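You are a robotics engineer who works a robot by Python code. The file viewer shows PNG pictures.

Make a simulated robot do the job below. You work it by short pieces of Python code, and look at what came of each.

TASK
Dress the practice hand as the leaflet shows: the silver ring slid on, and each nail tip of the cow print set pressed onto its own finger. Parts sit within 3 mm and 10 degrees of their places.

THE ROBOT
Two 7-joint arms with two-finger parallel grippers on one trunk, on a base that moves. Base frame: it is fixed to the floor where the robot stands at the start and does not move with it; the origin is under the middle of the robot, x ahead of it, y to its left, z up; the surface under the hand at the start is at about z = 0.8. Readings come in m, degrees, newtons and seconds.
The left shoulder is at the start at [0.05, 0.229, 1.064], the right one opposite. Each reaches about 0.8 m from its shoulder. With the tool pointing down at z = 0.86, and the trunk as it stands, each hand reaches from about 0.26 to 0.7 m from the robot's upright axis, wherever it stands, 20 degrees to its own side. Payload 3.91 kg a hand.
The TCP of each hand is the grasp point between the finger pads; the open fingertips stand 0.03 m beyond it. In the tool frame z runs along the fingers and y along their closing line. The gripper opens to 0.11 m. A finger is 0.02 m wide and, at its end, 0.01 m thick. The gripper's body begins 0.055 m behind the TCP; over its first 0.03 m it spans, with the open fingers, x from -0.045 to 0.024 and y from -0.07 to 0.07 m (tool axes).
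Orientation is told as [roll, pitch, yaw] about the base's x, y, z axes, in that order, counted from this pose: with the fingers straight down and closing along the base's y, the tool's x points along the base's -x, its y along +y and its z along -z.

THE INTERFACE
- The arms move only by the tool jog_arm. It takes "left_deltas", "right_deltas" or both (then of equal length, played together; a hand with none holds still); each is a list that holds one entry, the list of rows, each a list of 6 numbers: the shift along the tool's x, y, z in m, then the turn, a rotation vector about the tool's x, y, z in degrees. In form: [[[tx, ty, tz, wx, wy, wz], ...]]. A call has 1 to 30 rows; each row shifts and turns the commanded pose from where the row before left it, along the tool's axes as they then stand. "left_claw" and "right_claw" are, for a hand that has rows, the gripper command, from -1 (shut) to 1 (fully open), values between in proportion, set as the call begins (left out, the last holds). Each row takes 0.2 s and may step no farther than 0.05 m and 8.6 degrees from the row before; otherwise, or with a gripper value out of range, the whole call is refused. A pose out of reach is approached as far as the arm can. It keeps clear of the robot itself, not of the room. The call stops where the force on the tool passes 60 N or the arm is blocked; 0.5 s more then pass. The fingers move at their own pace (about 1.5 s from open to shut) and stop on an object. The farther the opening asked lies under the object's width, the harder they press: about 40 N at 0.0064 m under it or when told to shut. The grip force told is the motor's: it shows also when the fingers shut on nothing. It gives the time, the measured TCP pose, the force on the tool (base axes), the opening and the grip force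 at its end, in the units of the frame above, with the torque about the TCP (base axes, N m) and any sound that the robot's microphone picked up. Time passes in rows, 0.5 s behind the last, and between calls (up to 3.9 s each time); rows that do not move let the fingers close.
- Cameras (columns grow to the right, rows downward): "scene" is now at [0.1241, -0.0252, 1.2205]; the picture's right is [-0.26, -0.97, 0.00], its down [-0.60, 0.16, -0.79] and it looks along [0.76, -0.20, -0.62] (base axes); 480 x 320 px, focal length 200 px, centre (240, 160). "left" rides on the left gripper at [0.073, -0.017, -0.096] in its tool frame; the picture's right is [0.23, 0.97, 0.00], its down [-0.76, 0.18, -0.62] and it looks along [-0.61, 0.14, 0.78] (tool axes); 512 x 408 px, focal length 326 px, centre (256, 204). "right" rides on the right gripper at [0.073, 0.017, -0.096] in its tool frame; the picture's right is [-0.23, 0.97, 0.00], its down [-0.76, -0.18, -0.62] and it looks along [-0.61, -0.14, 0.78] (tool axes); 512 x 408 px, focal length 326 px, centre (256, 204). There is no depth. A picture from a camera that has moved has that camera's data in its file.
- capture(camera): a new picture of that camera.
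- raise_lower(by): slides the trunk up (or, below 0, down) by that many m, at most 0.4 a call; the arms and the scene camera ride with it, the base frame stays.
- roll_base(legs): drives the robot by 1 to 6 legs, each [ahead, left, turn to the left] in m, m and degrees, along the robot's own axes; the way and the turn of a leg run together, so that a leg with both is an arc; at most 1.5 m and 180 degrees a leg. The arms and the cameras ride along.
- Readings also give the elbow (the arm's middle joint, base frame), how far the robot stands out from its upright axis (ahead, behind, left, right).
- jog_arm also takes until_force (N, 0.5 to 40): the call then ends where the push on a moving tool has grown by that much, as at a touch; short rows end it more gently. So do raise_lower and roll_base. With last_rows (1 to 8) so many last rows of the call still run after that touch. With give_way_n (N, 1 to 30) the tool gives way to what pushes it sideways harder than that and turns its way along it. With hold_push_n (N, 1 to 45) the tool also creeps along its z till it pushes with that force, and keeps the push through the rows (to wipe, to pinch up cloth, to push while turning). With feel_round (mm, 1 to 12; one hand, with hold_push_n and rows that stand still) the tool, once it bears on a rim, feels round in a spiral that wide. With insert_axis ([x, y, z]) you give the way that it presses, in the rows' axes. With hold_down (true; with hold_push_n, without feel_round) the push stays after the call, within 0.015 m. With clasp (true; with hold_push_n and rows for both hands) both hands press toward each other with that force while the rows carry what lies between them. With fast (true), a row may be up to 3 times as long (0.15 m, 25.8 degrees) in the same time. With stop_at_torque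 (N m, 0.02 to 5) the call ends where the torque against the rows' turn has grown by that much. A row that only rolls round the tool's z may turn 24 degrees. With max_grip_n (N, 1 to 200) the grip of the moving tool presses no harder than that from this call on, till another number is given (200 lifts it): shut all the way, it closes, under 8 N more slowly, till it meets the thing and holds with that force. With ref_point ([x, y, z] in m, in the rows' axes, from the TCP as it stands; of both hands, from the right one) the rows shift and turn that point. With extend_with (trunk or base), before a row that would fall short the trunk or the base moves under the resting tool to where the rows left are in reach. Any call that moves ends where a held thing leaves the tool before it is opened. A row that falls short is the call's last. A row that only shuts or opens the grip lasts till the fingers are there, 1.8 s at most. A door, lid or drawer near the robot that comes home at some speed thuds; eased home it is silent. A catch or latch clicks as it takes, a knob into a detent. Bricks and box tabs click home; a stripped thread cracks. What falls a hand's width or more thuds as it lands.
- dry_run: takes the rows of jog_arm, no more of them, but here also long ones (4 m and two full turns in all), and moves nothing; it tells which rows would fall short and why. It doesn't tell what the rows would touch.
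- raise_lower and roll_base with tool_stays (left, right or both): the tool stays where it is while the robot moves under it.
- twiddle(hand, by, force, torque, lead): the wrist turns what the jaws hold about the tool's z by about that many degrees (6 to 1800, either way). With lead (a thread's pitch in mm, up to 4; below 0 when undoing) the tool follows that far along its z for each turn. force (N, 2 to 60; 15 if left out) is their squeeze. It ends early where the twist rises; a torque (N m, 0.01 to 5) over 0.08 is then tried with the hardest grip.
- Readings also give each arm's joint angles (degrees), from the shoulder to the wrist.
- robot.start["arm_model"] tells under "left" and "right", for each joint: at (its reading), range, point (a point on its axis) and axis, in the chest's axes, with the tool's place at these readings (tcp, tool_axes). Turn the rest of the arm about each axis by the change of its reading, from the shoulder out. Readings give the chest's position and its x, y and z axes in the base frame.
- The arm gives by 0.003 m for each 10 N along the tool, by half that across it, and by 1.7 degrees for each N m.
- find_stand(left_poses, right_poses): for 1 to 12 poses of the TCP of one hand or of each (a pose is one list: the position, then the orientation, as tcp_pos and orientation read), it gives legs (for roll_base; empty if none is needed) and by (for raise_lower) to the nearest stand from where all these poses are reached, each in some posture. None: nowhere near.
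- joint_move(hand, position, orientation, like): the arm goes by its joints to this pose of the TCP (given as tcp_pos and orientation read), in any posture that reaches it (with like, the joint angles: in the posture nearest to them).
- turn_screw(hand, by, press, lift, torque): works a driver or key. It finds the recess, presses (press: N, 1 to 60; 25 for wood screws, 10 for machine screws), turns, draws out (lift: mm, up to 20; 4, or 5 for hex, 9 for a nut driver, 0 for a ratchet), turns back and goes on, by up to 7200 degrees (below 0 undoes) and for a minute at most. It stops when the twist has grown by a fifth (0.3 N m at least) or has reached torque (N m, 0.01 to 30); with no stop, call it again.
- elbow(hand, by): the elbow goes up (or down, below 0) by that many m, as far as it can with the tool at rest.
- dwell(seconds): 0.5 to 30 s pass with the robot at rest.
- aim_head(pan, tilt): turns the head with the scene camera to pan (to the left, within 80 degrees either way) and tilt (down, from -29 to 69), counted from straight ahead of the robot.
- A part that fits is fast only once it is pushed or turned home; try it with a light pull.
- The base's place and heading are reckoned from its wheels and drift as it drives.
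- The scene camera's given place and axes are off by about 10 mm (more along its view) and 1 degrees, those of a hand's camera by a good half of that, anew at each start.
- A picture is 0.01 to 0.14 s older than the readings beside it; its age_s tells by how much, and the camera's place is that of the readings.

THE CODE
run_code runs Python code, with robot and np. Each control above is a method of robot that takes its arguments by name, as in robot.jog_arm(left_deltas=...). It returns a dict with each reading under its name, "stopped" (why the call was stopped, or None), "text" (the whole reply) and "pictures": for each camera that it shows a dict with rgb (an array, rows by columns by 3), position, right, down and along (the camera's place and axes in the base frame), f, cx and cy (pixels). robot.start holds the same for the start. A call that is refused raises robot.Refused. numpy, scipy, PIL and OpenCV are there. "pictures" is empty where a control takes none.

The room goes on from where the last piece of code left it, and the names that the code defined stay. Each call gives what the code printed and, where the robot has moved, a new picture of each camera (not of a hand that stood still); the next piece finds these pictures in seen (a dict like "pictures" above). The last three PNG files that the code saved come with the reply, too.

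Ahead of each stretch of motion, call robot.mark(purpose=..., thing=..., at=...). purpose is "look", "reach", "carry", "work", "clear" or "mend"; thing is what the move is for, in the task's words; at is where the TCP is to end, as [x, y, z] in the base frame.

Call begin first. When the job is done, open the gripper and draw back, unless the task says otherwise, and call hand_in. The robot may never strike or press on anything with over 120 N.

Request:
begin()

```text
The code runs in /workdir/runs/start0.
time: 0.0
left_tcp_pos: [0.4068, 0.0896, 1.0961]
left_orientation: [0.0, 0.0, 0.1]
left_contact_force: [-0.7, -0.4, 0.1]
left_ft_torque: [-0.01, 0.01, 0.02]
left_opening: 0.1099
left_gripper_force: 0.1
left_joint angles: [110.2, 26.6, -74.8, 94.7, -68.5, 111.6, -105.2]
left_elbow: [0.3164, 0.3489, 1.1669]
right_tcp_pos: [0.4015, -0.2521, 1.0655]
right_orientation: [0.0, -0.1, 0.0]
right_contact_force: [0.4, -0.1, -0.4]
right_ft_torque: [0.0, 0.01, 0.02]
right_opening: 0.11
right_gripper_force: 0.0
right_joint angles: [-22.2, 138.6, 36.8, 105.7, -46.3, 82.7, -142.0]
right_elbow: [0.1568, -0.4249, 1.2811]
trunk travel left (down, up): [-0.284, 0.219]
robot x, y, heading: [0.0033, 0.001, 0.0]
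stands out: [0.452, 0.295, 0.416, 0.5]
chest position: [0.0007, -0.0008, 1.0654]
chest axes: [[1.0, 0.0, 0.0], [0.0, 1.0, 0.0], [0.0, 0.0, 1.0]]
head pan, tilt: [-14.9, 38.2]
at 0 s; pictures: scene, right, left
```

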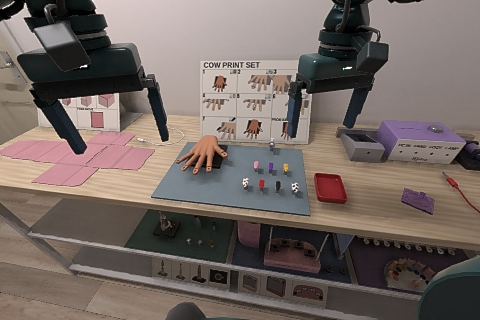

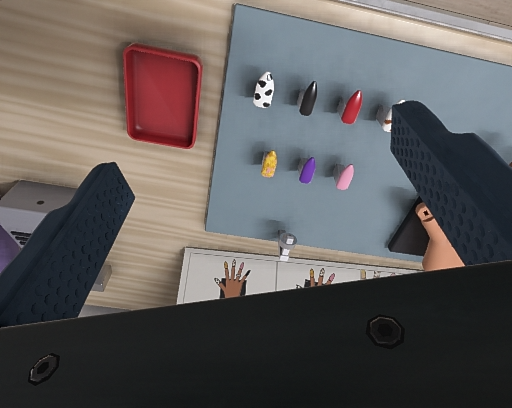

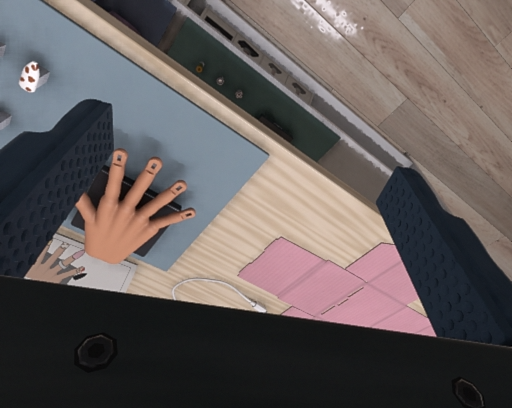

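```python
from PIL import Image
import cv2, os
print(os.getcwd(), os.listdir('.'))
print(robot.start.keys())
for k,p in robot.start['pictures'].items():
    print(k, {a:(b if a!='rgb' else b.shape) for a,b in p.items()})
print(robot.start['arm_model'])
def crop(p,x0,y0,x1,y1,s,name):
    im=Image.fromarray(p['rgb'] if isinstance(p,dict) else p).crop((x0,y0,x1,y1)).resize((int((x1-x0)*s),int((y1-y0)*s)),Image.BICUBIC); im.save(name)
P=robot.start['pictures']
crop(P['scene'],190,50,330,155,8,'a.png')
crop(P['scene'],140,120,360,230,6,'b.png')
```

```text
/workdir/runs/start0 ['now.json', '.link', '.new', '.mark', '.shown', 'printed.txt', 'pics']
dict_keys(['stopped', 'text', 'time', 'left_tcp_pos', 'left_orientation', 'left_contact_force', 'left_ft_torque', 'left_opening', 'left_gripper_force', 'left_joint angles', 'left_elbow', 'right_tcp_pos', 'right_orientation', 'right_contact_force', 'right_ft_torque', 'right_opening', 'right_gripper_force', 'right_joint angles', 'right_elbow', 'trunk travel left (down, up)', 'robot x, y, heading', 'stands out', 'chest position', 'chest axes', 'head pan, tilt', 'pictures', 'arm_model'])
scene {'position': array([ 0.1241, -0.0252,  1.2205]), 'right': array([-0.2563, -0.9666,  0.    ]), 'down': array([-0.5973,  0.1584, -0.7862]), 'along': array([ 0.7599, -0.2015, -0.618 ]), 'f': 199.9, 'cx': 240.0, 'cy': 160.0, 'age_s': 0.017, 'rgb': (320, 480, 3)}
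right {'position': array([ 0.3291, -0.2346,  1.1616]), 'right': array([ 2.262e-01,  9.741e-01, -3.000e-04]), 'down': array([ 0.762 , -0.1767,  0.6231]), 'along': array([ 0.6068, -0.1411, -0.7821]), 'f': 326.3, 'cx': 256.0, 'cy': 204.0, 'age_s': 0.014, 'rgb': (408, 512, 3)}
left {'position': array([0.3335, 0.071 , 1.1918]), 'right': array([-2.281e-01,  9.737e-01,  2.000e-04]), 'down': array([0.7612, 0.1782, 0.6235]), 'along': array([ 0.607 ,  0.1424, -0.7819]), 'f': 326.3, 'cx': 256.0, 'cy': 204.0, 'age_s': 0.022, 'rgb': (408, 512, 3)}
{'left': {'at': [110.21, 26.59, -74.83, 94.73, -68.53, 111.57, -105.19], 'range': [[-66.0, 170.0], [-23.0, 147.0], [-147.0, 147.0], [2.0, 144.0], [-164.0, 164.0], [-115.0, 115.0], [-172.0, 172.0]], 'point': [[0.05, 0.1646, 0.0], [0.05, 0.229, 0.0], [0.128, 0.2706, 0.0287], [0.3164, 0.3505, 0.1037], [0.3572, 0.2719, 0.1458], [0.4071, 0.0889, 0.2209], [0.4071, 0.0889, 0.1659]], 'axis': [[0.0, -1.0, 0.0], [-0.3455, 0.0, 0.9384], [-0.8392, -0.4476, -0.309], [0.4434, -0.234, -0.8652], [-0.2447, 0.897, -0.368], [0.9647, 0.2632, 0.0001], [-0.0003, 0.0004, 1.0]], 'slides': [False, False, False, False, False, False, False], 'tcp': [0.4071, 0.0888, 0.0309], 'tool_axes': [[-1.0, -0.0012, -0.0003], [-0.0012, 1.0, -0.0004], [0.0003, -0.0004, -1.0]]}, 'right': {'at': [-22.24, 138.61, 36.75, 105.71, -46.27, 82.67, -141.96], 'range': [[-66.0, 170.0], [-23.0, 147.0], [-147.0, 147.0], [2.0, 144.0], [-164.0, 164.0], [-115.0, 115.0], [-172.0, 172.0]], 'point': [[0.05, -0.1646, 0.0], [0.05, -0.229, 0.0], [0.0764, -0.2905, 0.0646], [0.1558, -0.425, 0.2165], [0.2411, -0.3766, 0.218], [0.4005, -0.2519, 0.192], [0.4005, -0.2519, 0.137]], 'axis': [[0.0, -1.0, 0.0], [-0.9256, 0.0, 0.3784], [0.2839, -0.6612, 0.6945], [-0.3534, 0.6011, 0.7168], [0.7811, 0.6112, -0.1275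], [-0.6162, 0.7876, 0.0002], [-0.0001, 0.0001, -1.0]], 'slides': [False, False, False, False, False, False, False], 'tcp': [0.4005, -0.2519, 0.002], 'tool_axes': [[-1.0, -0.0001, 0.0001], [-0.0001, 1.0, 0.0001], [-0.0001, 0.0001, -1.0]]}}
at 0 s; pictures: a.png, b.png
```

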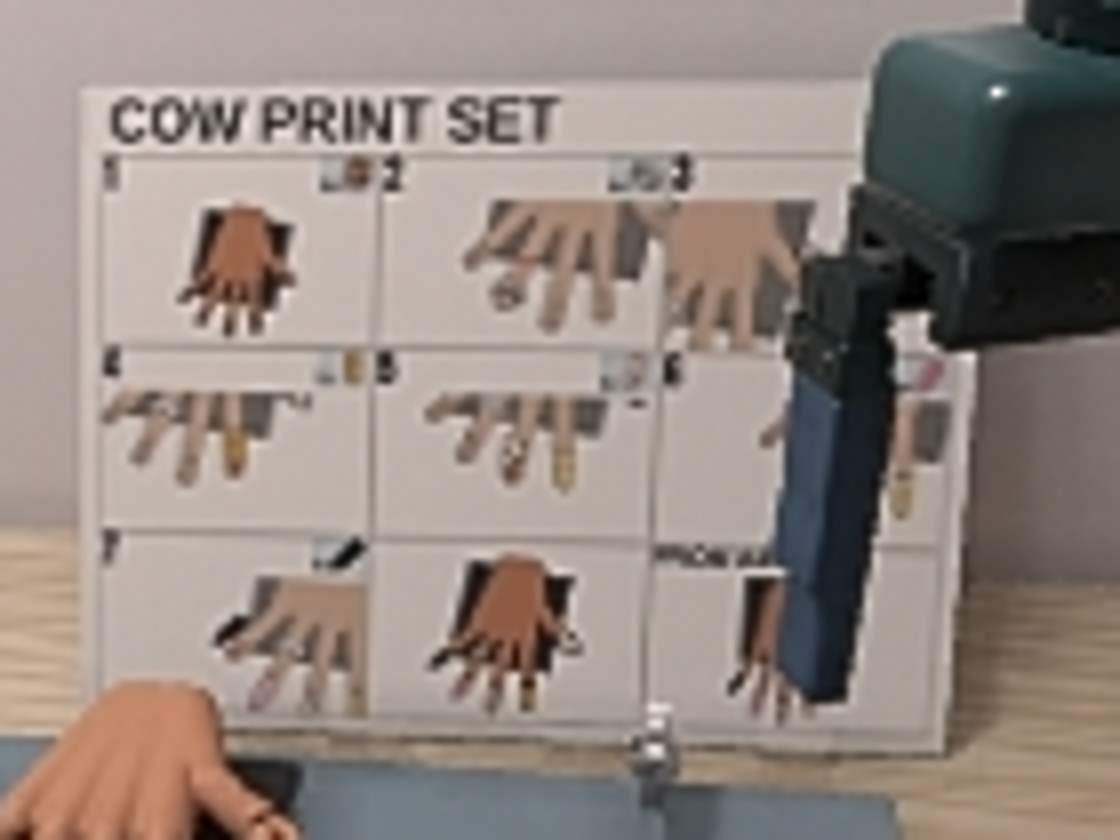

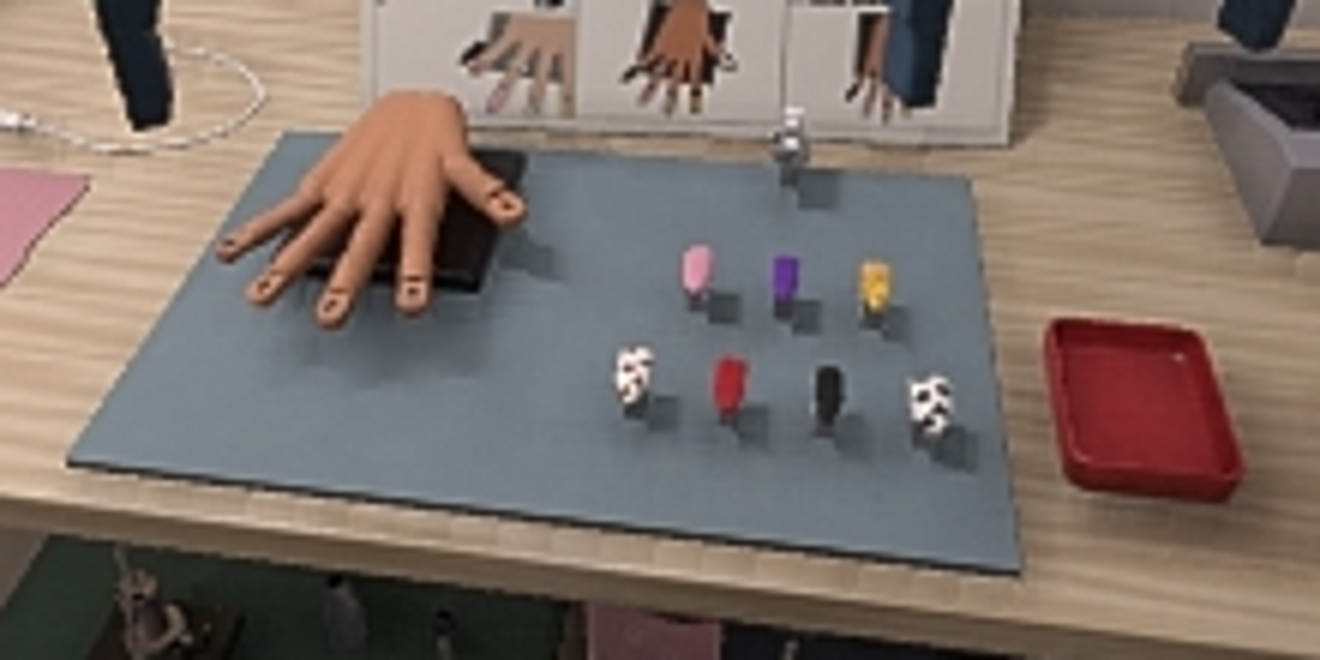

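```python
crop(P['right'],170,50,470,310,4,'a.png')
crop(P['left'],0,40,240,300,4,'b.png')
def ray(p,u,v):
    d=p['along']+p['right']*(u-p['cx'])/p['f']+p['down']*(v-p['cy'])/p['f']
    return np.array(p['position']),d/np.linalg.norm(d)
def onz(p,u,v,z):
    o,d=ray(p,u,v); return o+d*(z-o[2])/d[2]
def tri(obs):
    A=np.zeros((3,3));b=np.zeros(3)
    for p,u,v in obs:
        o,d=ray(p,u,v);M=np.eye(3)-np.outer(d,d);A+=M;b+=M@o
    X=np.linalg.solve(A,b)
    return X,[np.round(proj(p,X)-[u,v],1) for p,u,v in obs]
def proj(p,X):
    d=np.array(X)-p['position'];z=d@p['along']
    return np.array([p['cx']+p['f']*(d@p['right'])/z,p['cy']+p['f']*(d@p['down'])/z]).T
np.set_printoptions(precision=4,suppress=True)
S,R,L=P['scene'],P['right'],P['left']
print('mat near right',tri([(S,310,215),(R,235,4)]))
print('mat far right',tri([(S,302,150),(R,206,230)]))
print('mat near left',tri([(S,151.5,196.5),(L,269,155)]))
print('cow',tri([(S,295,187),(R,264,90)]))
print('brown',tri([(S,245.5,182.5),(L,31,76)]))
print('pink',tri([(S,256,165),(R,345,177)]))
print('ring',tri([(S,272,144),(R,288,240)]))
print('mid tip',tri([(S,195.5,170.5),(L,154,165)]))
print('leaflet br',tri([(S,308,144),(R,186,248)]))
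```

```text
mat near right (array([ 0.3657, -0.2624,  0.8219]), [array([0., 0.]), array([ 0.1, -0. ])])
mat far right (array([ 0.6227, -0.379 ,  0.8176]), [array([-0.8, -0.6]), array([-1.7, -1.6])])
mat near left (array([0.5674, 0.1343, 0.775 ]), [array([-3.8,  1.7]), array([-7.4,  0.7])])
cow (array([ 0.4359, -0.2525,  0.8506]), [array([-0.4, -0.2]), array([-0.8, -0.7])])
brown (array([ 0.496 , -0.1384,  0.8357]), [array([-0.3,  0.5]), array([-1.4,  0.6])])
pink (array([ 0.5519, -0.1846,  0.8487]), [array([-0.9, -1.1]), array([-2.2, -2.8])])
ring (array([ 0.624 , -0.2632,  0.8623]), [array([-0.6, -0.8]), array([-1.5, -2.2])])
mid tip (array([ 0.5822, -0.0092,  0.8331]), [array([-0.9,  1. ]), array([-2.8,  1.2])])
leaflet br (array([ 0.6543, -0.4215,  0.8148]), [array([-0.6, -0.5]), array([-1.4, -1.3])])
at 0 s; pictures: a.png, b.png
```

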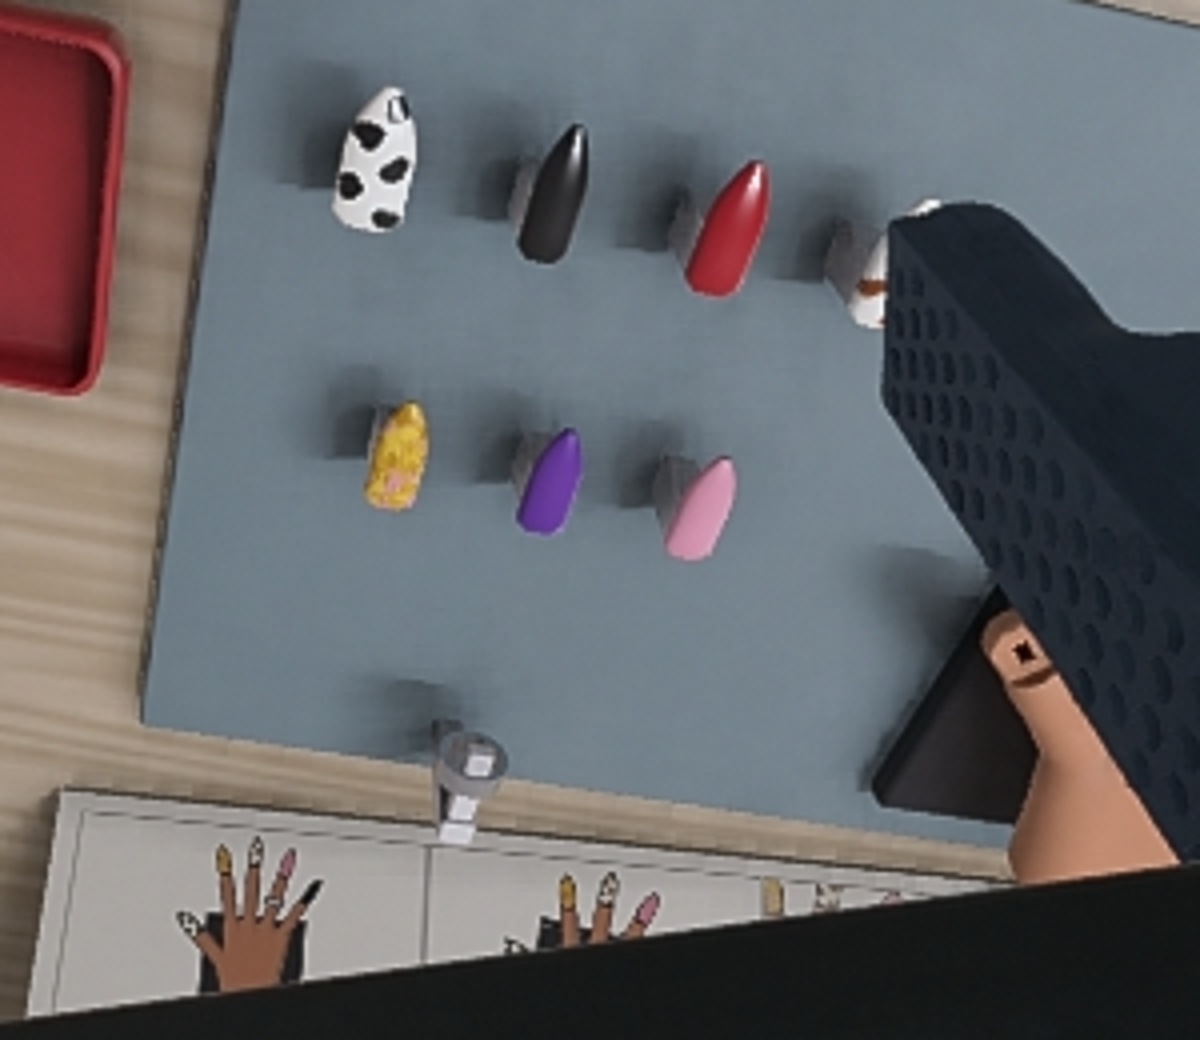

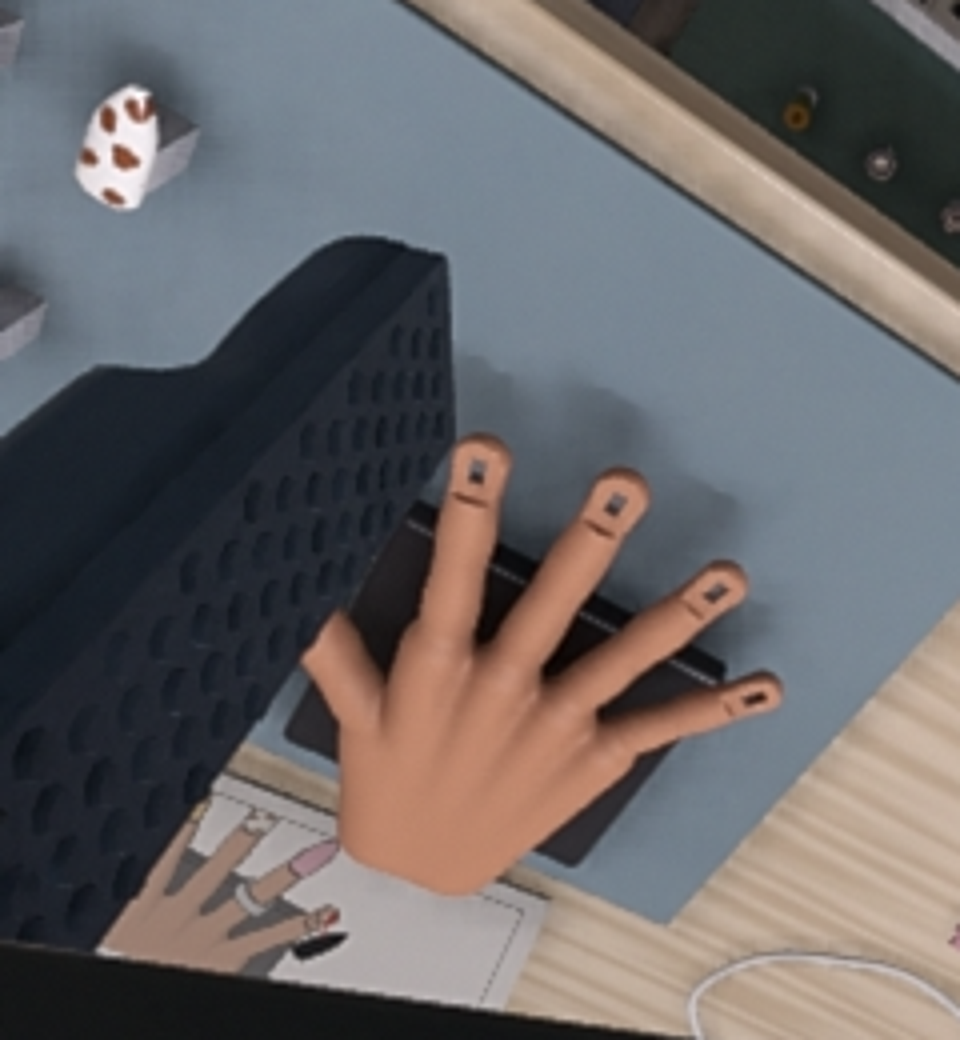

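```python
def cropr(p,x0,y0,x1,y1,s,name):
    im=Image.fromarray(p['rgb'] if isinstance(p,dict) else p).crop((x0,y0,x1,y1)).resize((int((x1-x0)*s),int((y1-y0)*s)),Image.LANCZOS).rotate(180); im.save(name)
cropr(R,200,215,350,305,8,'a.png')
cropr(L,20,225,140,295,10,'b.png')
crop(S,250,125,300,180,16,'c.png')
print(os.listdir('pics'))
for z in (0.8,0.81):
    print([onz(S,u,v,z) for u,v in [(0,186),(240,210),(480,233)]])
    print([onz(L,u,v,z) for u,v in [(269,155),(167,270),(100,40)]])
    print([onz(R,u,v,z) for u,v in [(235,4),(206,230)]])
```

```text
['001_scene.png', '001_right.png', '000_scene.png', '000_left.json', '001_right.json', '000_left.png', '000_scene.json', '000_right.png', '001_left.png', '001_left.json', '001_scene.json', '000_right.json']
[array([0.702 , 0.5467, 0.8   ]), array([ 0.4392, -0.1088,  0.8   ]), array([ 0.2328, -0.6311,  0.8   ])]
[array([0.5499, 0.1401, 0.8   ]), array([0.8253, 0.0189, 0.8   ]), array([ 0.4528, -0.0766,  0.8   ])]
[array([ 0.368 , -0.2643,  0.8   ]), array([ 0.6416, -0.3849,  0.8   ])]
[array([0.6883, 0.5331, 0.81  ]), array([ 0.4317, -0.1068,  0.81  ]), array([ 0.2303, -0.6167,  0.81  ])]
[array([0.5444, 0.1383, 0.81  ]), array([0.8127, 0.0203, 0.81  ]), array([ 0.4497, -0.0728,  0.81  ])]
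[array([ 0.3669, -0.2634,  0.81  ]), array([ 0.6329, -0.3808,  0.81  ])]
at 0 s; pictures: a.png, b.png, c.png
```

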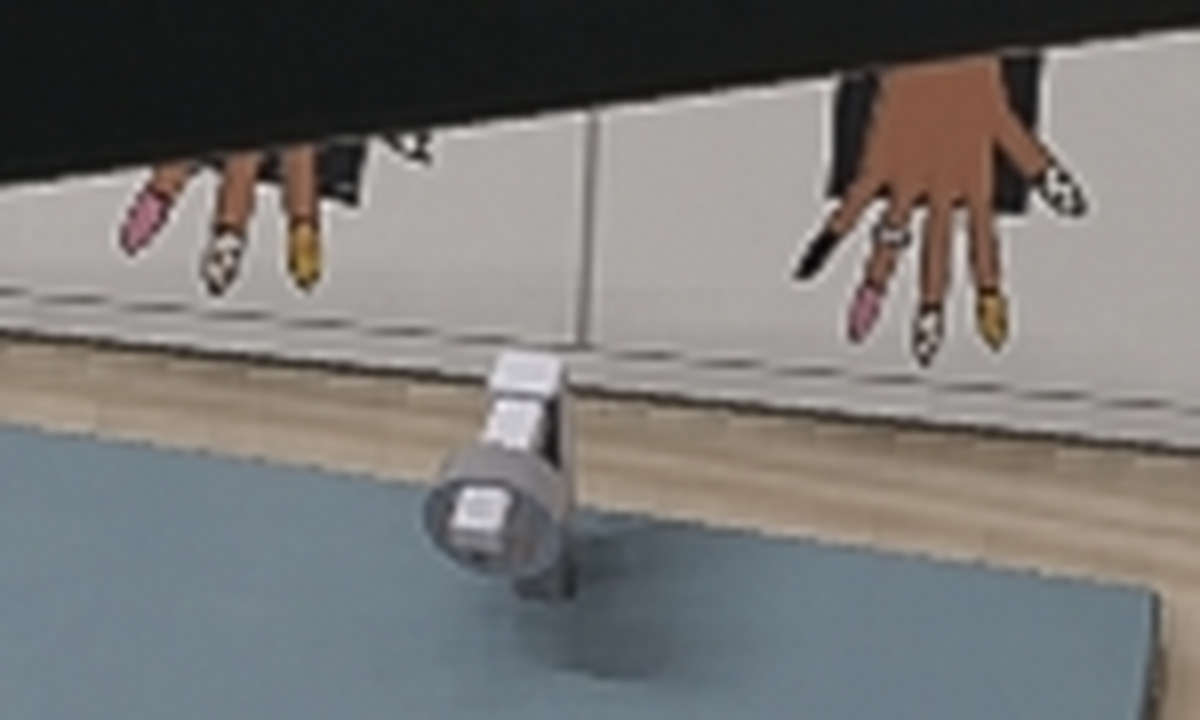

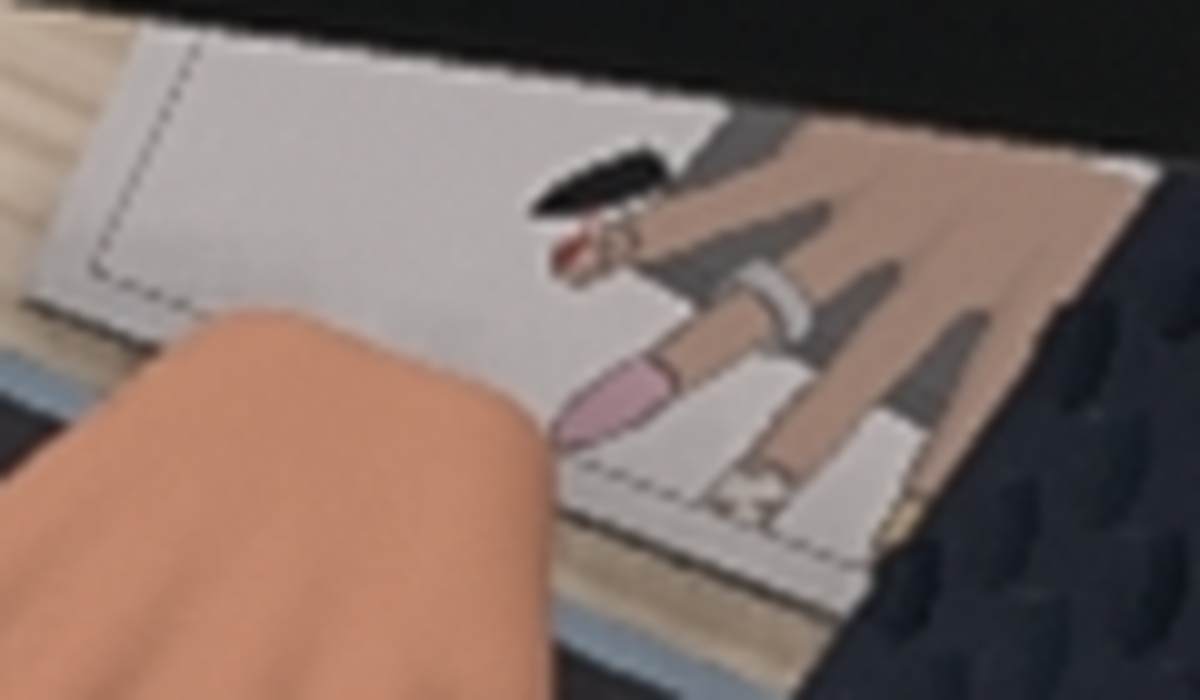

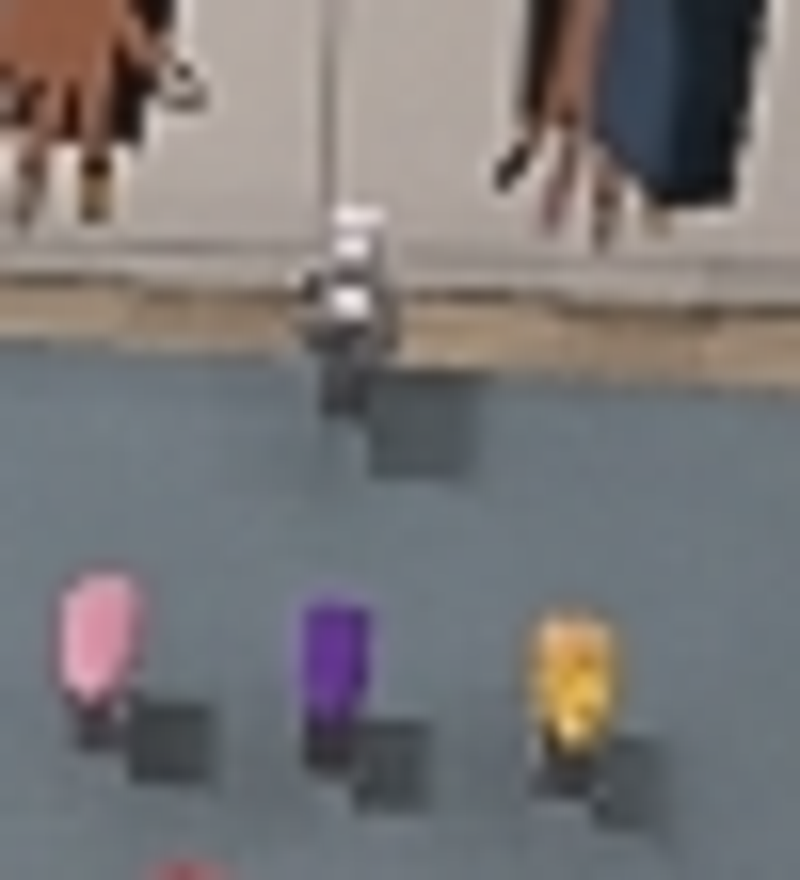

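```python
from scipy.spatial.transform import Rotation as Rot
th=np.radians(-23.8); U=np.array([np.cos(th),np.sin(th),0]); V=np.array([-np.sin(th),np.cos(th),0])
def uv(X): return np.array([X@U,X@V,X[2]])
f0={'index':((119.3,158),(111.5,203)),'middle':((154,166),(129,207)),'ring':((178.5,188),(141,215)),'pinky':((189,214),(152,227))}
for z in (0.84,0.86):
  for k,(a,b) in f0.items():
    A=onz(L,*a,z);B=onz(L,*b,z);d=B-A
    print(z,k,A,uv(A),np.degrees(np.arctan2(d[1],d[0])),np.linalg.norm(d))
  A=onz(R,425.8,213,z);B=onz(R,440,236,z);d=B-A;print('thumb',A,uv(A),np.degrees(np.arctan2(d[1],d[0])))
for k,s,l in [('index',(208.8,168.7),(119.3,158)),('middle',(195.3,170.5),(154,166)),('ring',(184,168),(178.5,188)),('pinky',(178,160.5),(189,214))]:
    print(k,tri([(S,*s),(L,*l)]))
poses=[[0.63,-0.265,0.88,0,0,-24],[0.436,-0.2525,0.87,0,0,-24],[0.64,0.0,0.87,0,0,-46],[0.62,0.07,0.88,0,0,-62],[0.63,-0.1,0.88,0,0,20],[0.55,-0.185,0.87,0,0,-24],[0.63,-0.265,0.96,0,0,-24]]
print(robot.find_stand(right_poses=poses))
```

```text
0.84 index [ 0.5742 -0.0465  0.84  ] [0.5442 0.1891 0.84  ] -9.204346354845152 0.07695447971119927
0.84 middle [ 0.5762 -0.0042  0.84  ] [0.5289 0.2287 0.84  ] -22.416704919870973 0.08195487613206164
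0.84 ring [0.6036 0.0287 0.84  ] [0.5407 0.2699 0.84  ] -38.74530448719925 0.07634484808566902
0.84 pinky [0.6458 0.047  0.84  ] [0.5719 0.3036 0.84  ] -53.31607466581956 0.062416056568357886
thumb [ 0.6425 -0.0829  0.84  ] [0.6213 0.1834 0.84  ] 25.46824012694661
0.86 index [ 0.5605 -0.0399  0.86  ] [0.529  0.1897 0.86  ] -9.204346354845148 0.07257958035297296
0.86 middle [0.5624 0.0001 0.86  ] [0.5146 0.227  0.86  ] -22.416704919871 0.0772957018209722
0.86 ring [0.5883 0.0311 0.86  ] [0.5257 0.2659 0.86  ] -38.74530448719927 0.07200460657994591
0.86 pinky [0.628  0.0484 0.86  ] [0.5551 0.2977 0.86  ] -53.31607466581946 0.05886767359119151
thumb [ 0.623  -0.0923  0.86  ] [0.6073 0.1669 0.86  ] 25.468240126946586
index (array([ 0.5782, -0.0495,  0.8362]), [array([-0.4,  0.5]), array([-1.4,  0.6])])
middle (array([ 0.5843, -0.009 ,  0.8318]), [array([-0.8,  0.8]), array([-2.4,  1. ])])
ring (array([0.6227, 0.0238, 0.8177]), [array([-0.6,  0.6]), array([-1.7,  0.7])])
pinky (array([0.6733, 0.0423, 0.8118]), [array([-0.7,  0.7]), array([-2. ,  0.9])])
{'stopped': None, 'text': 'legs: [[0.15, 0.075, 0.0]]\nby: 0.0', 'legs': [[0.15, 0.075, 0.0]], 'by': 0.0, 'pictures': {}}
at 0 s; pictures: scene
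```

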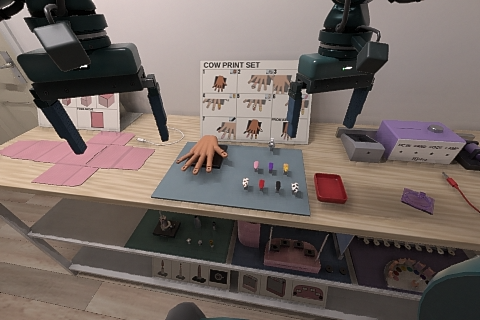

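```python
R0=np.diag([-1.,1,-1])
def Rm(o): return Rot.from_euler('xyz',o,degrees=True).as_matrix()@R0
def rpy(Rr): return Rot.from_matrix(Rr@R0).as_euler('xyz',degrees=True)
last=robot.start
def cur(): return np.array(last['right_tcp_pos']),Rm(last['right_orientation'])
def rows_from(poses,start):
    p,Rr=start; out=[]
    for q,Q in poses:
        out.append([float(x) for x in list(Rr.T@(q-p))+list(Rot.from_matrix(Rr.T@Q).as_rotvec(degrees=True))]); p,Rr=q,Q
    return out
for sh in ([0,0],[0.06,0.137],[0.081,0.183],[0.1,0.229]):
    seq=[poses[6],poses[0],[0.58,-0.245,0.88,0,0,-24],[0.57,0.05,0.88,0,0,-40],[0.66,-0.01,0.87,0,0,-40],poses[1],[0.645,-0.085,0.87,0,0,26],poses[5],[0.65,0.05,0.87,0,0,-55]]
    ps=[(np.array(p[:3])-[sh[0],sh[1],0],Rm(p[3:])) for p in seq]
    r=robot.dry_run(right_deltas=[rows_from(ps,cur())]); print(sh,r['text'])
```

```text
[0, 0] right hand would fall short: row 1, 2, 3, 4, 5, 6, 7, 8, 9 (row 1: joint 1, 2 at its end (1 is at the shoulder); short by 0.059 m and 6.0 degrees; no clear posture reaches the last pose from here; it does with the base 0.071 m ahead and 0.071 to the left; it does with the tool turned by [17.0, -25.0, 0.0] degrees about the base axes; with extend_with the robot looks for a place from which the rows are in reach)
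[0.06, 0.137] right hand would fall short: row 4, 5, 6, 7, 8, 9 (row 4: joint 1, 2 at its end (1 is at the shoulder); short by 0.104 m and 5.0 degrees; another posture of the arm reaches the last pose; with extend_with the robot looks for a place from which the rows are in reach)
[0.081, 0.183] right hand would fall short: row 4, 5, 6, 7, 9 (row 4: joint 1, 2 at its end (1 is at the shoulder); short by 0.036 m and 2.0 degrees; another posture of the arm reaches the last pose; with extend_with the robot looks for a place from which the rows are in reach)
[0.1, 0.229] right hand would fall short: row 5, 7, 9 (row 5: joint 1, 2 at its end (1 is at the shoulder); short by 0.025 m and 0.0 degrees; another posture of the arm reaches the last pose; with extend_with the robot looks for a place from which the rows are in reach)
at 0 s; pictures: scene
```

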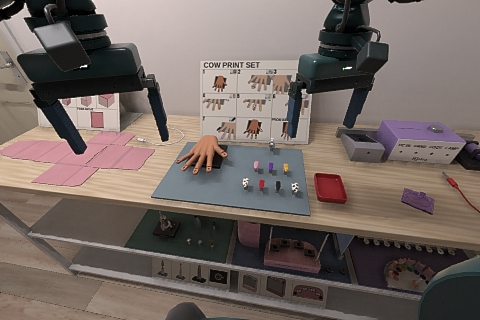

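```python
from scipy.optimize import least_squares, minimize
AM=robot.start['arm_model']
def rodr(a,t):
    a=np.array(a)/np.linalg.norm(a);K=np.array([[0,-a[2],a[1]],[a[2],0,-a[0]],[-a[1],a[0],0]]);return np.eye(3)+np.sin(t)*K+(1-np.cos(t))*K@K
def fk(side,q):
    m=AM[side];Rr=np.eye(3);t=np.zeros(3);pts=[]
    for i in range(7):
        Ri=rodr(m['axis'][i],np.radians(q[i]-m['at'][i]));p=np.array(m['point'][i])
        pts.append(Rr@p+t)
        t=Rr@(p-Ri@p)+t;Rr=Rr@Ri
    return Rr@np.array(m['tcp'])+t,Rr@np.array(m['tool_axes']).T,pts
def ik(side,p,Q,q0):
    m=AM[side];lo,hi=np.array(m['range']).T;mid=(lo+hi)/2
    def res(q):
        t,Rr,_=fk(side,q)
        mar=np.minimum(q-lo,hi-q)
        return np.r_[(t-p)*1000,Rot.from_matrix(Rr.T@Q).as_rotvec(degrees=True)*3,np.maximum(0,30-mar)*0.02,(q-q0)*0.001]
    r=least_squares(res,np.clip(q0,lo+.1,hi-.1),bounds=(lo,hi),max_nfev=80)
    return r.x,np.linalg.norm(r.fun[:6]),np.minimum(r.x-lo,hi-r.x).min()
import time
t0=time.time()
for side,sh,hd,dz in [('right',[0.081,0.183],0,0),('right',[0.12,0.27],0,0),('right',[0.12,0.27],0,0.1),('right',[0.12,0.27],0,-0.1),('right',[0.14,0.22],0,-0.05),('left',[0.03,-0.1],-24,0),('left',[0.03,-0.1],-24,0.08)]:
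  for q0 in ([AM[side]['at']]+([[80,40,60,70,60,90,0]] if side=='right' else [])):
    q=np.array(q0,float);out=[]
    Rb=Rot.from_euler('z',hd,degrees=True).as_matrix()
    for p in seq:
        pp=Rb.T@(np.array(p[:3])-[sh[0],sh[1],1.064+dz]);Q=Rb.T@Rm(p[3:])
        q,e,mar=ik(side,pp,Q,q);out.append((round(e),round(mar)))
    print(side,sh,hd,dz,out,np.round(q),round(time.time()-t0))
```

```text
right [0.081, 0.183] 0 0 [(0, 9), (0, 3), (0, 14), (19, 0), (37, 0), (0, 30), (12, 0), (0, 17), (57, 0)] [-66. 147.  55.  90. -70.  57. -78.] 0
right [0.081, 0.183] 0 0 [(0, 19), (0, 19), (0, 14), (86, 0), (51, 0), (0, 15), (0, 0), (0, 5), (96, 0)] [119. -23. 147.  83.  77.  61. 172.] 1
right [0.12, 0.27] 0 0 [(0, 7), (0, 6), (0, 16), (0, 7), (0, 2), (0, 15), (20, 0), (0, 28), (0, 0)] [-66. 147.  51.  84. -66.  69. -86.] 1
right [0.12, 0.27] 0 0 [(0, 27), (0, 29), (0, 25), (43, 0), (16, 0), (0, 25), (0, 6), (0, 16), (56, 0)] [126. -23. 147.  96.  71.  53. 172.] 2
right [0.12, 0.27] 0 0.1 [(0, 4), (9, 0), (0, 6), (0, 0), (22, 0), (0, 23), (17, 0), (0, 34), (0, 38)] [  90.   37. -109.   81.  -87.   71.  -82.] 2
right [0.12, 0.27] 0 0.1 [(0, 29), (0, 30), (0, 25), (39, 0), (10, 0), (0, 27), (0, 6), (0, 16), (44, 0)] [112. -23. 147.  90.  78.  46. 172.] 3
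right [0.12, 0.27] 0 -0.1 [(0, 2), (0, 6), (0, 16), (0, 9), (0, 4), (0, 19), (22, 0), (0, 29), (0, 0)] [-57. 147.  54.  81. -60.  80. -88.] 3
right [0.12, 0.27] 0 -0.1 [(0, 19), (0, 26), (0, 26), (45, 0), (25, 0), (0, 22), (0, 6), (0, 16), (73, 0)] [138. -23. 146.  97.  64.  61. 172.] 4
right [0.14, 0.22] 0 -0.05 [(0, 18), (0, 19), (0, 28), (0, 4), (0, 1), (0, 26), (0, 2), (0, 25), (0, 34)] [ 111.   33. -113.   88.  -72.   80.  -75.] 4
right [0.14, 0.22] 0 -0.05 [(0, 21), (0, 22), (0, 18), (79, 0), (35, 0), (0, 22), (0, 0), (0, 10), (83, 0)] [131. -23. 147.  96.  69.  65. 172.] 5
left [0.03, -0.1] -24 0 [(0, 24), (0, 27), (0, 32), (0, 11), (0, 3), (0, 30), (0, 30), (0, 30), (35, 0)] [ 104.   60. -110.   92.  -90.   81. -172.] 5
left [0.03, -0.1] -24 0.08 [(0, 27), (0, 26), (0, 34), (0, 12), (0, 2), (0, 33), (0, 35), (0, 34), (32, 0)] [ 103.   56. -125.   90.  -90.   65. -172.] 6
at 0 s; pictures: none, as the robot has not moved
```

```python
for side,sh,hd,dz in [('right',[0.06,0.137],0,0),('right',[0.081,0.183],0,0),('right',[0.1,0.2],0,0),('right',[0.1,0.229],0,0),('right',[0.12,0.27],0,0)]:
    q=np.array([100,35,-100,90,-80,80,-80],float);out=[]
    Rb=Rot.from_euler('z',hd,degrees=True).as_matrix()
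    print(sh)
    for p in seq:
        pp=Rb.T@(np.array(p[:3])-[sh[0],sh[1],1.064+dz]);Q=Rb.T@Rm(p[3:])
        q,e,mar=ik(side,pp,Q,q);print('  ',p,round(e),round(mar),np.round(q),fk(side,q)[2][3])
```

```text
[0.06, 0.137]
   [0.63, -0.265, 0.96, 0, 0, -24] 0 25 [ 113.   44. -118.   57.  -70.   89. -147.] [ 0.2707 -0.4314  0.0826]
   [0.63, -0.265, 0.88, 0, 0, -24] 0 28 [  98.   47. -105.   60.  -81.   85. -144.] [ 0.2729 -0.4435  0.0278]
   [0.58, -0.245, 0.88, 0, 0, -24] 0 30 [ 101.   56. -106.   80.  -83.   85. -134.] [ 0.2355 -0.4763  0.0307]
   [0.57, 0.05, 0.88, 0, 0, -40] 0 32 [  99.   23. -102.   84.  -81.   83.  -81.] [ 0.34   -0.3327  0.0403]
   [0.66, -0.01, 0.87, 0, 0, -40] 0 31 [  95.   19. -102.   57.  -81.   84. -103.] [ 0.3489 -0.3105  0.0221]
   [0.436, -0.2525, 0.87, 0, 0, -24] 0 29 [ 114.   81. -117.  115.  -88.   86. -124.] [ 0.1125 -0.5327  0.018 ]
   [0.645, -0.085, 0.87, 0, 0, 26] 0 0 [  92.   31.  -94.   65.  -88.   88. -172.] [ 0.3251 -0.373   0.0062]
   [0.55, -0.185, 0.87, 0, 0, -24] 0 30 [  98.   57. -101.   93.  -86.   85. -121.] [ 0.2342 -0.4783  0.0204]
   [0.65, 0.05, 0.87, 0, 0, -55] 0 30 [  94.   12. -100.   56.  -82.   85.  -82.] [ 0.3566 -0.2752  0.0191]
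[0.081, 0.183]
   [0.63, -0.265, 0.96, 0, 0, -24] 0 21 [ 114.   50. -118.   59.  -72.   90. -151.] [ 0.2484 -0.4549  0.0779]
   [0.63, -0.265, 0.88, 0, 0, -24] 0 23 [  99.   53. -105.   61.  -82.   86. -149.] [ 0.2494 -0.4658  0.0251]
   [0.58, -0.245, 0.88, 0, 0, -24] 0 30 [ 103.   63. -107.   81.  -83.   85. -139.] [ 0.2069 -0.4955  0.0296]
   [0.57, 0.05, 0.88, 0, 0, -40] 0 33 [ 100.   32. -103.   93.  -82.   82.  -81.] [ 0.3189 -0.378   0.0446]
   [0.66, -0.01, 0.87, 0, 0, -40] 0 32 [  97.   28. -103.   67.  -81.   83. -102.] [ 0.3305 -0.3593  0.0281]
   [0.436, -0.2525, 0.87, 0, 0, -24] 0 26 [ 108.   89. -108.  113.  -90.   89. -132.] [ 0.0726 -0.5388  0.0005]
   [0.645, -0.085, 0.87, 0, 0, 26] 3 0 [  90.   40.  -91.   73.  -90.   89. -172.] [ 0.2996 -0.4139  0.0007]
   [0.55, -0.185, 0.87, 0, 0, -24] 0 30 [  99.   64. -103.   95.  -86.   85. -126.] [ 0.2    -0.5003  0.0201]
   [0.65, 0.05, 0.87, 0, 0, -55] 0 31 [  95.   22. -101.   68.  -82.   84.  -80.] [ 0.343  -0.3293  0.0243]
[0.1, 0.2]
   [0.63, -0.265, 0.96, 0, 0, -24] 0 21 [ 116.   54. -118.   63.  -74.   91. -151.] [ 0.2295 -0.4709  0.0758]
   [0.63, -0.265, 0.88, 0, 0, -24] 0 23 [ 100.   58. -105.   65.  -82.   86. -149.] [ 0.2303 -0.4807  0.0254]
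   [0.58, -0.245, 0.88, 0, 0, -24] 0 30 [ 105.   67. -109.   84.  -84.   85. -140.] [ 0.1865 -0.5064  0.0296]
   [0.57, 0.05, 0.88, 0, 0, -40] 0 32 [ 100.   37. -102.   99.  -83.   83.  -79.] [ 0.3062 -0.3996  0.0416]
   [0.66, -0.01, 0.87, 0, 0, -40] 0 32 [  97.   34. -102.   74.  -82.   83. -100.] [ 0.3173 -0.3847  0.0278]
   [0.436, -0.2525, 0.87, 0, 0, -24] 0 28 [  65.   94.  -67.  115.  -89.   87. -135.] [ 0.0484 -0.5395  0.0093]
   [0.645, -0.085, 0.87, 0, 0, 26] 1 0 [  90.   45.  -91.   79.  -90.   89. -172.] [ 0.2834 -0.434   0.    ]
   [0.55, -0.185, 0.87, 0, 0, -24] 0 30 [ 101.   69. -105.   98.  -87.   85. -127.] [ 0.1781 -0.5113  0.02  ]
   [0.65, 0.05, 0.87, 0, 0, -55] 0 32 [  97.   28. -102.   76.  -82.   83.  -78.] [ 0.3324 -0.3549  0.0295]
[0.1, 0.229]
   [0.63, -0.265, 0.96, 0, 0, -24] 0 15 [ 115.   55. -118.   57.  -74.   92. -157.] [ 0.2304 -0.4713  0.0723]
   [0.63, -0.265, 0.88, 0, 0, -24] 0 17 [  99.   58. -104.   60.  -83.   86. -155.] [ 0.23   -0.4812  0.0221]
   [0.58, -0.245, 0.88, 0, 0, -24] 0 26 [ 105.   68. -109.   79.  -84.   85. -146.] [ 0.182  -0.5088  0.0274]
   [0.57, 0.05, 0.88, 0, 0, -40] 0 32 [ 101.   41. -103.  100.  -83.   83.  -83.] [ 0.2922 -0.4189  0.0419]
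   [0.66, -0.01, 0.87, 0, 0, -40] 0 32 [  97.   37. -103.   74.  -82.   83. -104.] [ 0.3079 -0.3997  0.0285]
   [0.436, -0.2525, 0.87, 0, 0, -24] 0 28 [  67.   96.  -69.  110.  -89.   87. -141.] [ 0.0413 -0.5393  0.0115]
   [0.645, -0.085, 0.87, 0, 0, 26] 10 0 [  92.   48.  -94.   80.  -90.   88. -172.] [ 0.2716 -0.4466  0.006 ]
   [0.55, -0.185, 0.87, 0, 0, -24] 0 30 [ 102.   71. -106.   95.  -86.   85. -132.] [ 0.168  -0.5156  0.0199]
   [0.65, 0.05, 0.87, 0, 0, -55] 0 33 [  98.   31. -103.   77.  -81.   82.  -81.] [ 0.3232 -0.3732  0.0323]
[0.12, 0.27]
   [0.63, -0.265, 0.96, 0, 0, -24] 0 10 [ 115.   58. -118.   55.  -76.   93. -162.] [ 0.2142 -0.4839  0.0672]
   [0.63, -0.265, 0.88, 0, 0, -24] 0 12 [  99.   62. -104.   58.  -83.   87. -160.] [ 0.2125 -0.493   0.0197]
   [0.58, -0.245, 0.88, 0, 0, -24] 0 20 [ 106.   72. -110.   78.  -84.   86. -152.] [ 0.1598 -0.5185  0.0244]
   [0.57, 0.05, 0.88, 0, 0, -40] 0 33 [ 103.   49. -106.  106.  -83.   82.  -85.] [ 0.2621 -0.4518  0.0434]
   [0.66, -0.01, 0.87, 0, 0, -40] 0 32 [  99.   44. -105.   80.  -82.   83. -106.] [ 0.283  -0.4319  0.0322]
   [0.436, -0.2525, 0.87, 0, 0, -24] 0 23 [  72.  100.  -75.  107.  -88.   86. -149.] [ 0.0163 -0.5374  0.0162]
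   [0.645, -0.085, 0.87, 0, 0, 26] 17 0 [  95.   55.  -98.   85.  -90.   86. -172.] [ 0.2434 -0.4717  0.0131]
   [0.55, -0.185, 0.87, 0, 0, -24] 0 30 [ 107.   76. -111.   95.  -86.   85. -138.] [ 0.1387 -0.526   0.0195]
   [0.65, 0.05, 0.87, 0, 0, -55] 0 35 [ 101.   39. -108.   84.  -80.   80.  -82.] [ 0.3001 -0.4082  0.0426]
at 0 s; pictures: none, as the robot has not moved
```

```python
robot.mark(purpose="look",thing="room between the base and the table",at=list(last['right_tcp_pos']))
last=robot.aim_head(pan=-15,tilt=62)
print(last['text'])
S2=robot.capture(camera='scene')['pictures']['scene']
crop(S2,0,0,480,320,2.5,'a.png')
print({a:b for a,b in S2.items() if a!='rgb'})
```

```text
time: 1.3
left_tcp_pos: [0.4068, 0.0896, 1.096]
left_orientation: [0.0, 0.0, 0.1]
left_contact_force: [-0.3, -0.3, 0.7]
left_ft_torque: [0.02, 0.0, 0.01]
left_opening: 0.1099
left_gripper_force: 0.2
left_joint angles: [110.2, 26.6, -74.8, 94.7, -68.5, 111.6, -105.2]
left_elbow: [0.3164, 0.3489, 1.1669]
right_tcp_pos: [0.4015, -0.2521, 1.0654]
right_orientation: [0.0, -0.1, 0.0]
right_contact_force: [0.2, 0.7, -0.2]
right_ft_torque: [0.0, 0.02, 0.01]
right_opening: 0.11
right_gripper_force: 0.0
right_joint angles: [-22.2, 138.6, 36.7, 105.7, -46.3, 82.7, -142.0]
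right_elbow: [0.1568, -0.4249, 1.2811]
trunk travel left (down, up): [-0.284, 0.219]
robot x, y, heading: [0.0033, 0.001, 0.0]
stands out: [0.452, 0.295, 0.416, 0.5]
chest position: [0.0007, -0.0008, 1.0654]
chest axes: [[1.0, 0.0, 0.0], [0.0, 1.0, 0.0], [0.0, 0.0, 1.0]]
head pan, tilt: [-15.1, 62.1]
{'position': array([ 0.0981, -0.0186,  1.1846]), 'right': array([-0.2604, -0.9655,  0.    ]), 'down': array([-0.8532,  0.2301, -0.4681]), 'along': array([ 0.452 , -0.1219, -0.8837]), 'f': 199.9, 'cx': 240.0, 'cy': 160.0, 'age_s': 0.031}
at 1 s; pictures: scene, a.png
```

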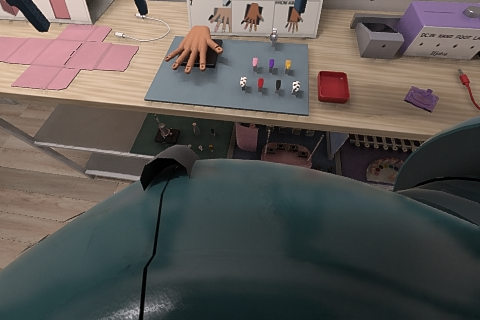

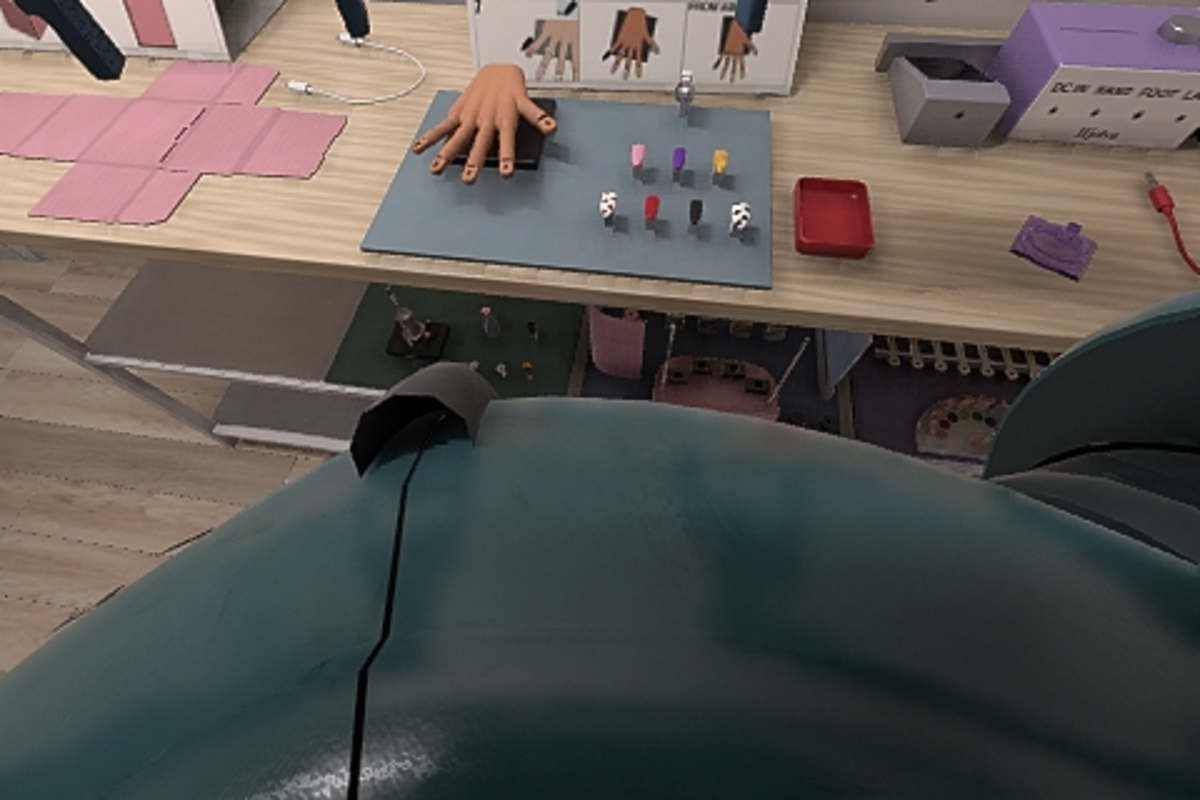

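```python
sh=0.04*U+0.11*V
robot.mark(purpose="reach",thing="silver ring (stand from which ring, tips and practice hand are in reach)",at=[float(x) for x in np.array(last['right_tcp_pos'])+sh])
last=robot.roll_base(legs=[[float(sh[0]),float(sh[1]),0]])
print(last['text'])
robot.mark(purpose="look",thing="leaflet and practice hand",at=list(last['right_tcp_pos']))
last=robot.aim_head(pan=-22,tilt=36)
views={}
def snap(name,cams=('right',)):
    for c in cams:
        r=robot.capture(camera=c);p=dict(r['pictures'][c]);p['tcp']=np.array(last['right_tcp_pos']);p['ori']=np.array(last['right_orientation']);p['open']=last['right_opening']
        views[name+'_'+c[0]]=p
    return views[name+'_'+cams[0][0]]
snap('v1',('right','left','scene'));
```

```text
time: 2.9
left_tcp_pos: [0.4878, 0.1723, 1.0944]
left_orientation: [0.0, 0.0, 0.1]
left_contact_force: [0.5, -0.2, -0.2]
left_ft_torque: [-0.03, -0.02, 0.0]
left_opening: 0.1099
left_gripper_force: 0.1
left_joint angles: [110.2, 26.6, -74.8, 94.7, -68.5, 111.6, -105.2]
left_elbow: [0.3983, 0.4347, 1.1662]
right_tcp_pos: [0.481, -0.1674, 1.0678]
right_orientation: [0.0, -0.1, 0.0]
right_contact_force: [0.3, -0.3, 0.2]
right_ft_torque: [0.0, -0.01, -0.01]
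right_opening: 0.11
right_gripper_force: 0.0
right_joint angles: [-22.2, 138.6, 36.7, 105.7, -46.3, 82.7, -142.0]
right_elbow: [0.2346, -0.3423, 1.2775]
trunk travel left (down, up): [-0.284, 0.219]
robot x, y, heading: [0.0807, 0.0857, -0.4]
stands out: [0.452, 0.295, 0.417, 0.499]
chest position: [0.0803, 0.0845, 1.0635]
chest axes: [[1.0, 0.0008, -0.0002], [-0.0008, 1.0, -0.0002], [0.0002, 0.0002, 1.0]]
head pan, tilt: [-15.1, 62.1]
at 4 s; pictures: scene, right, left
```

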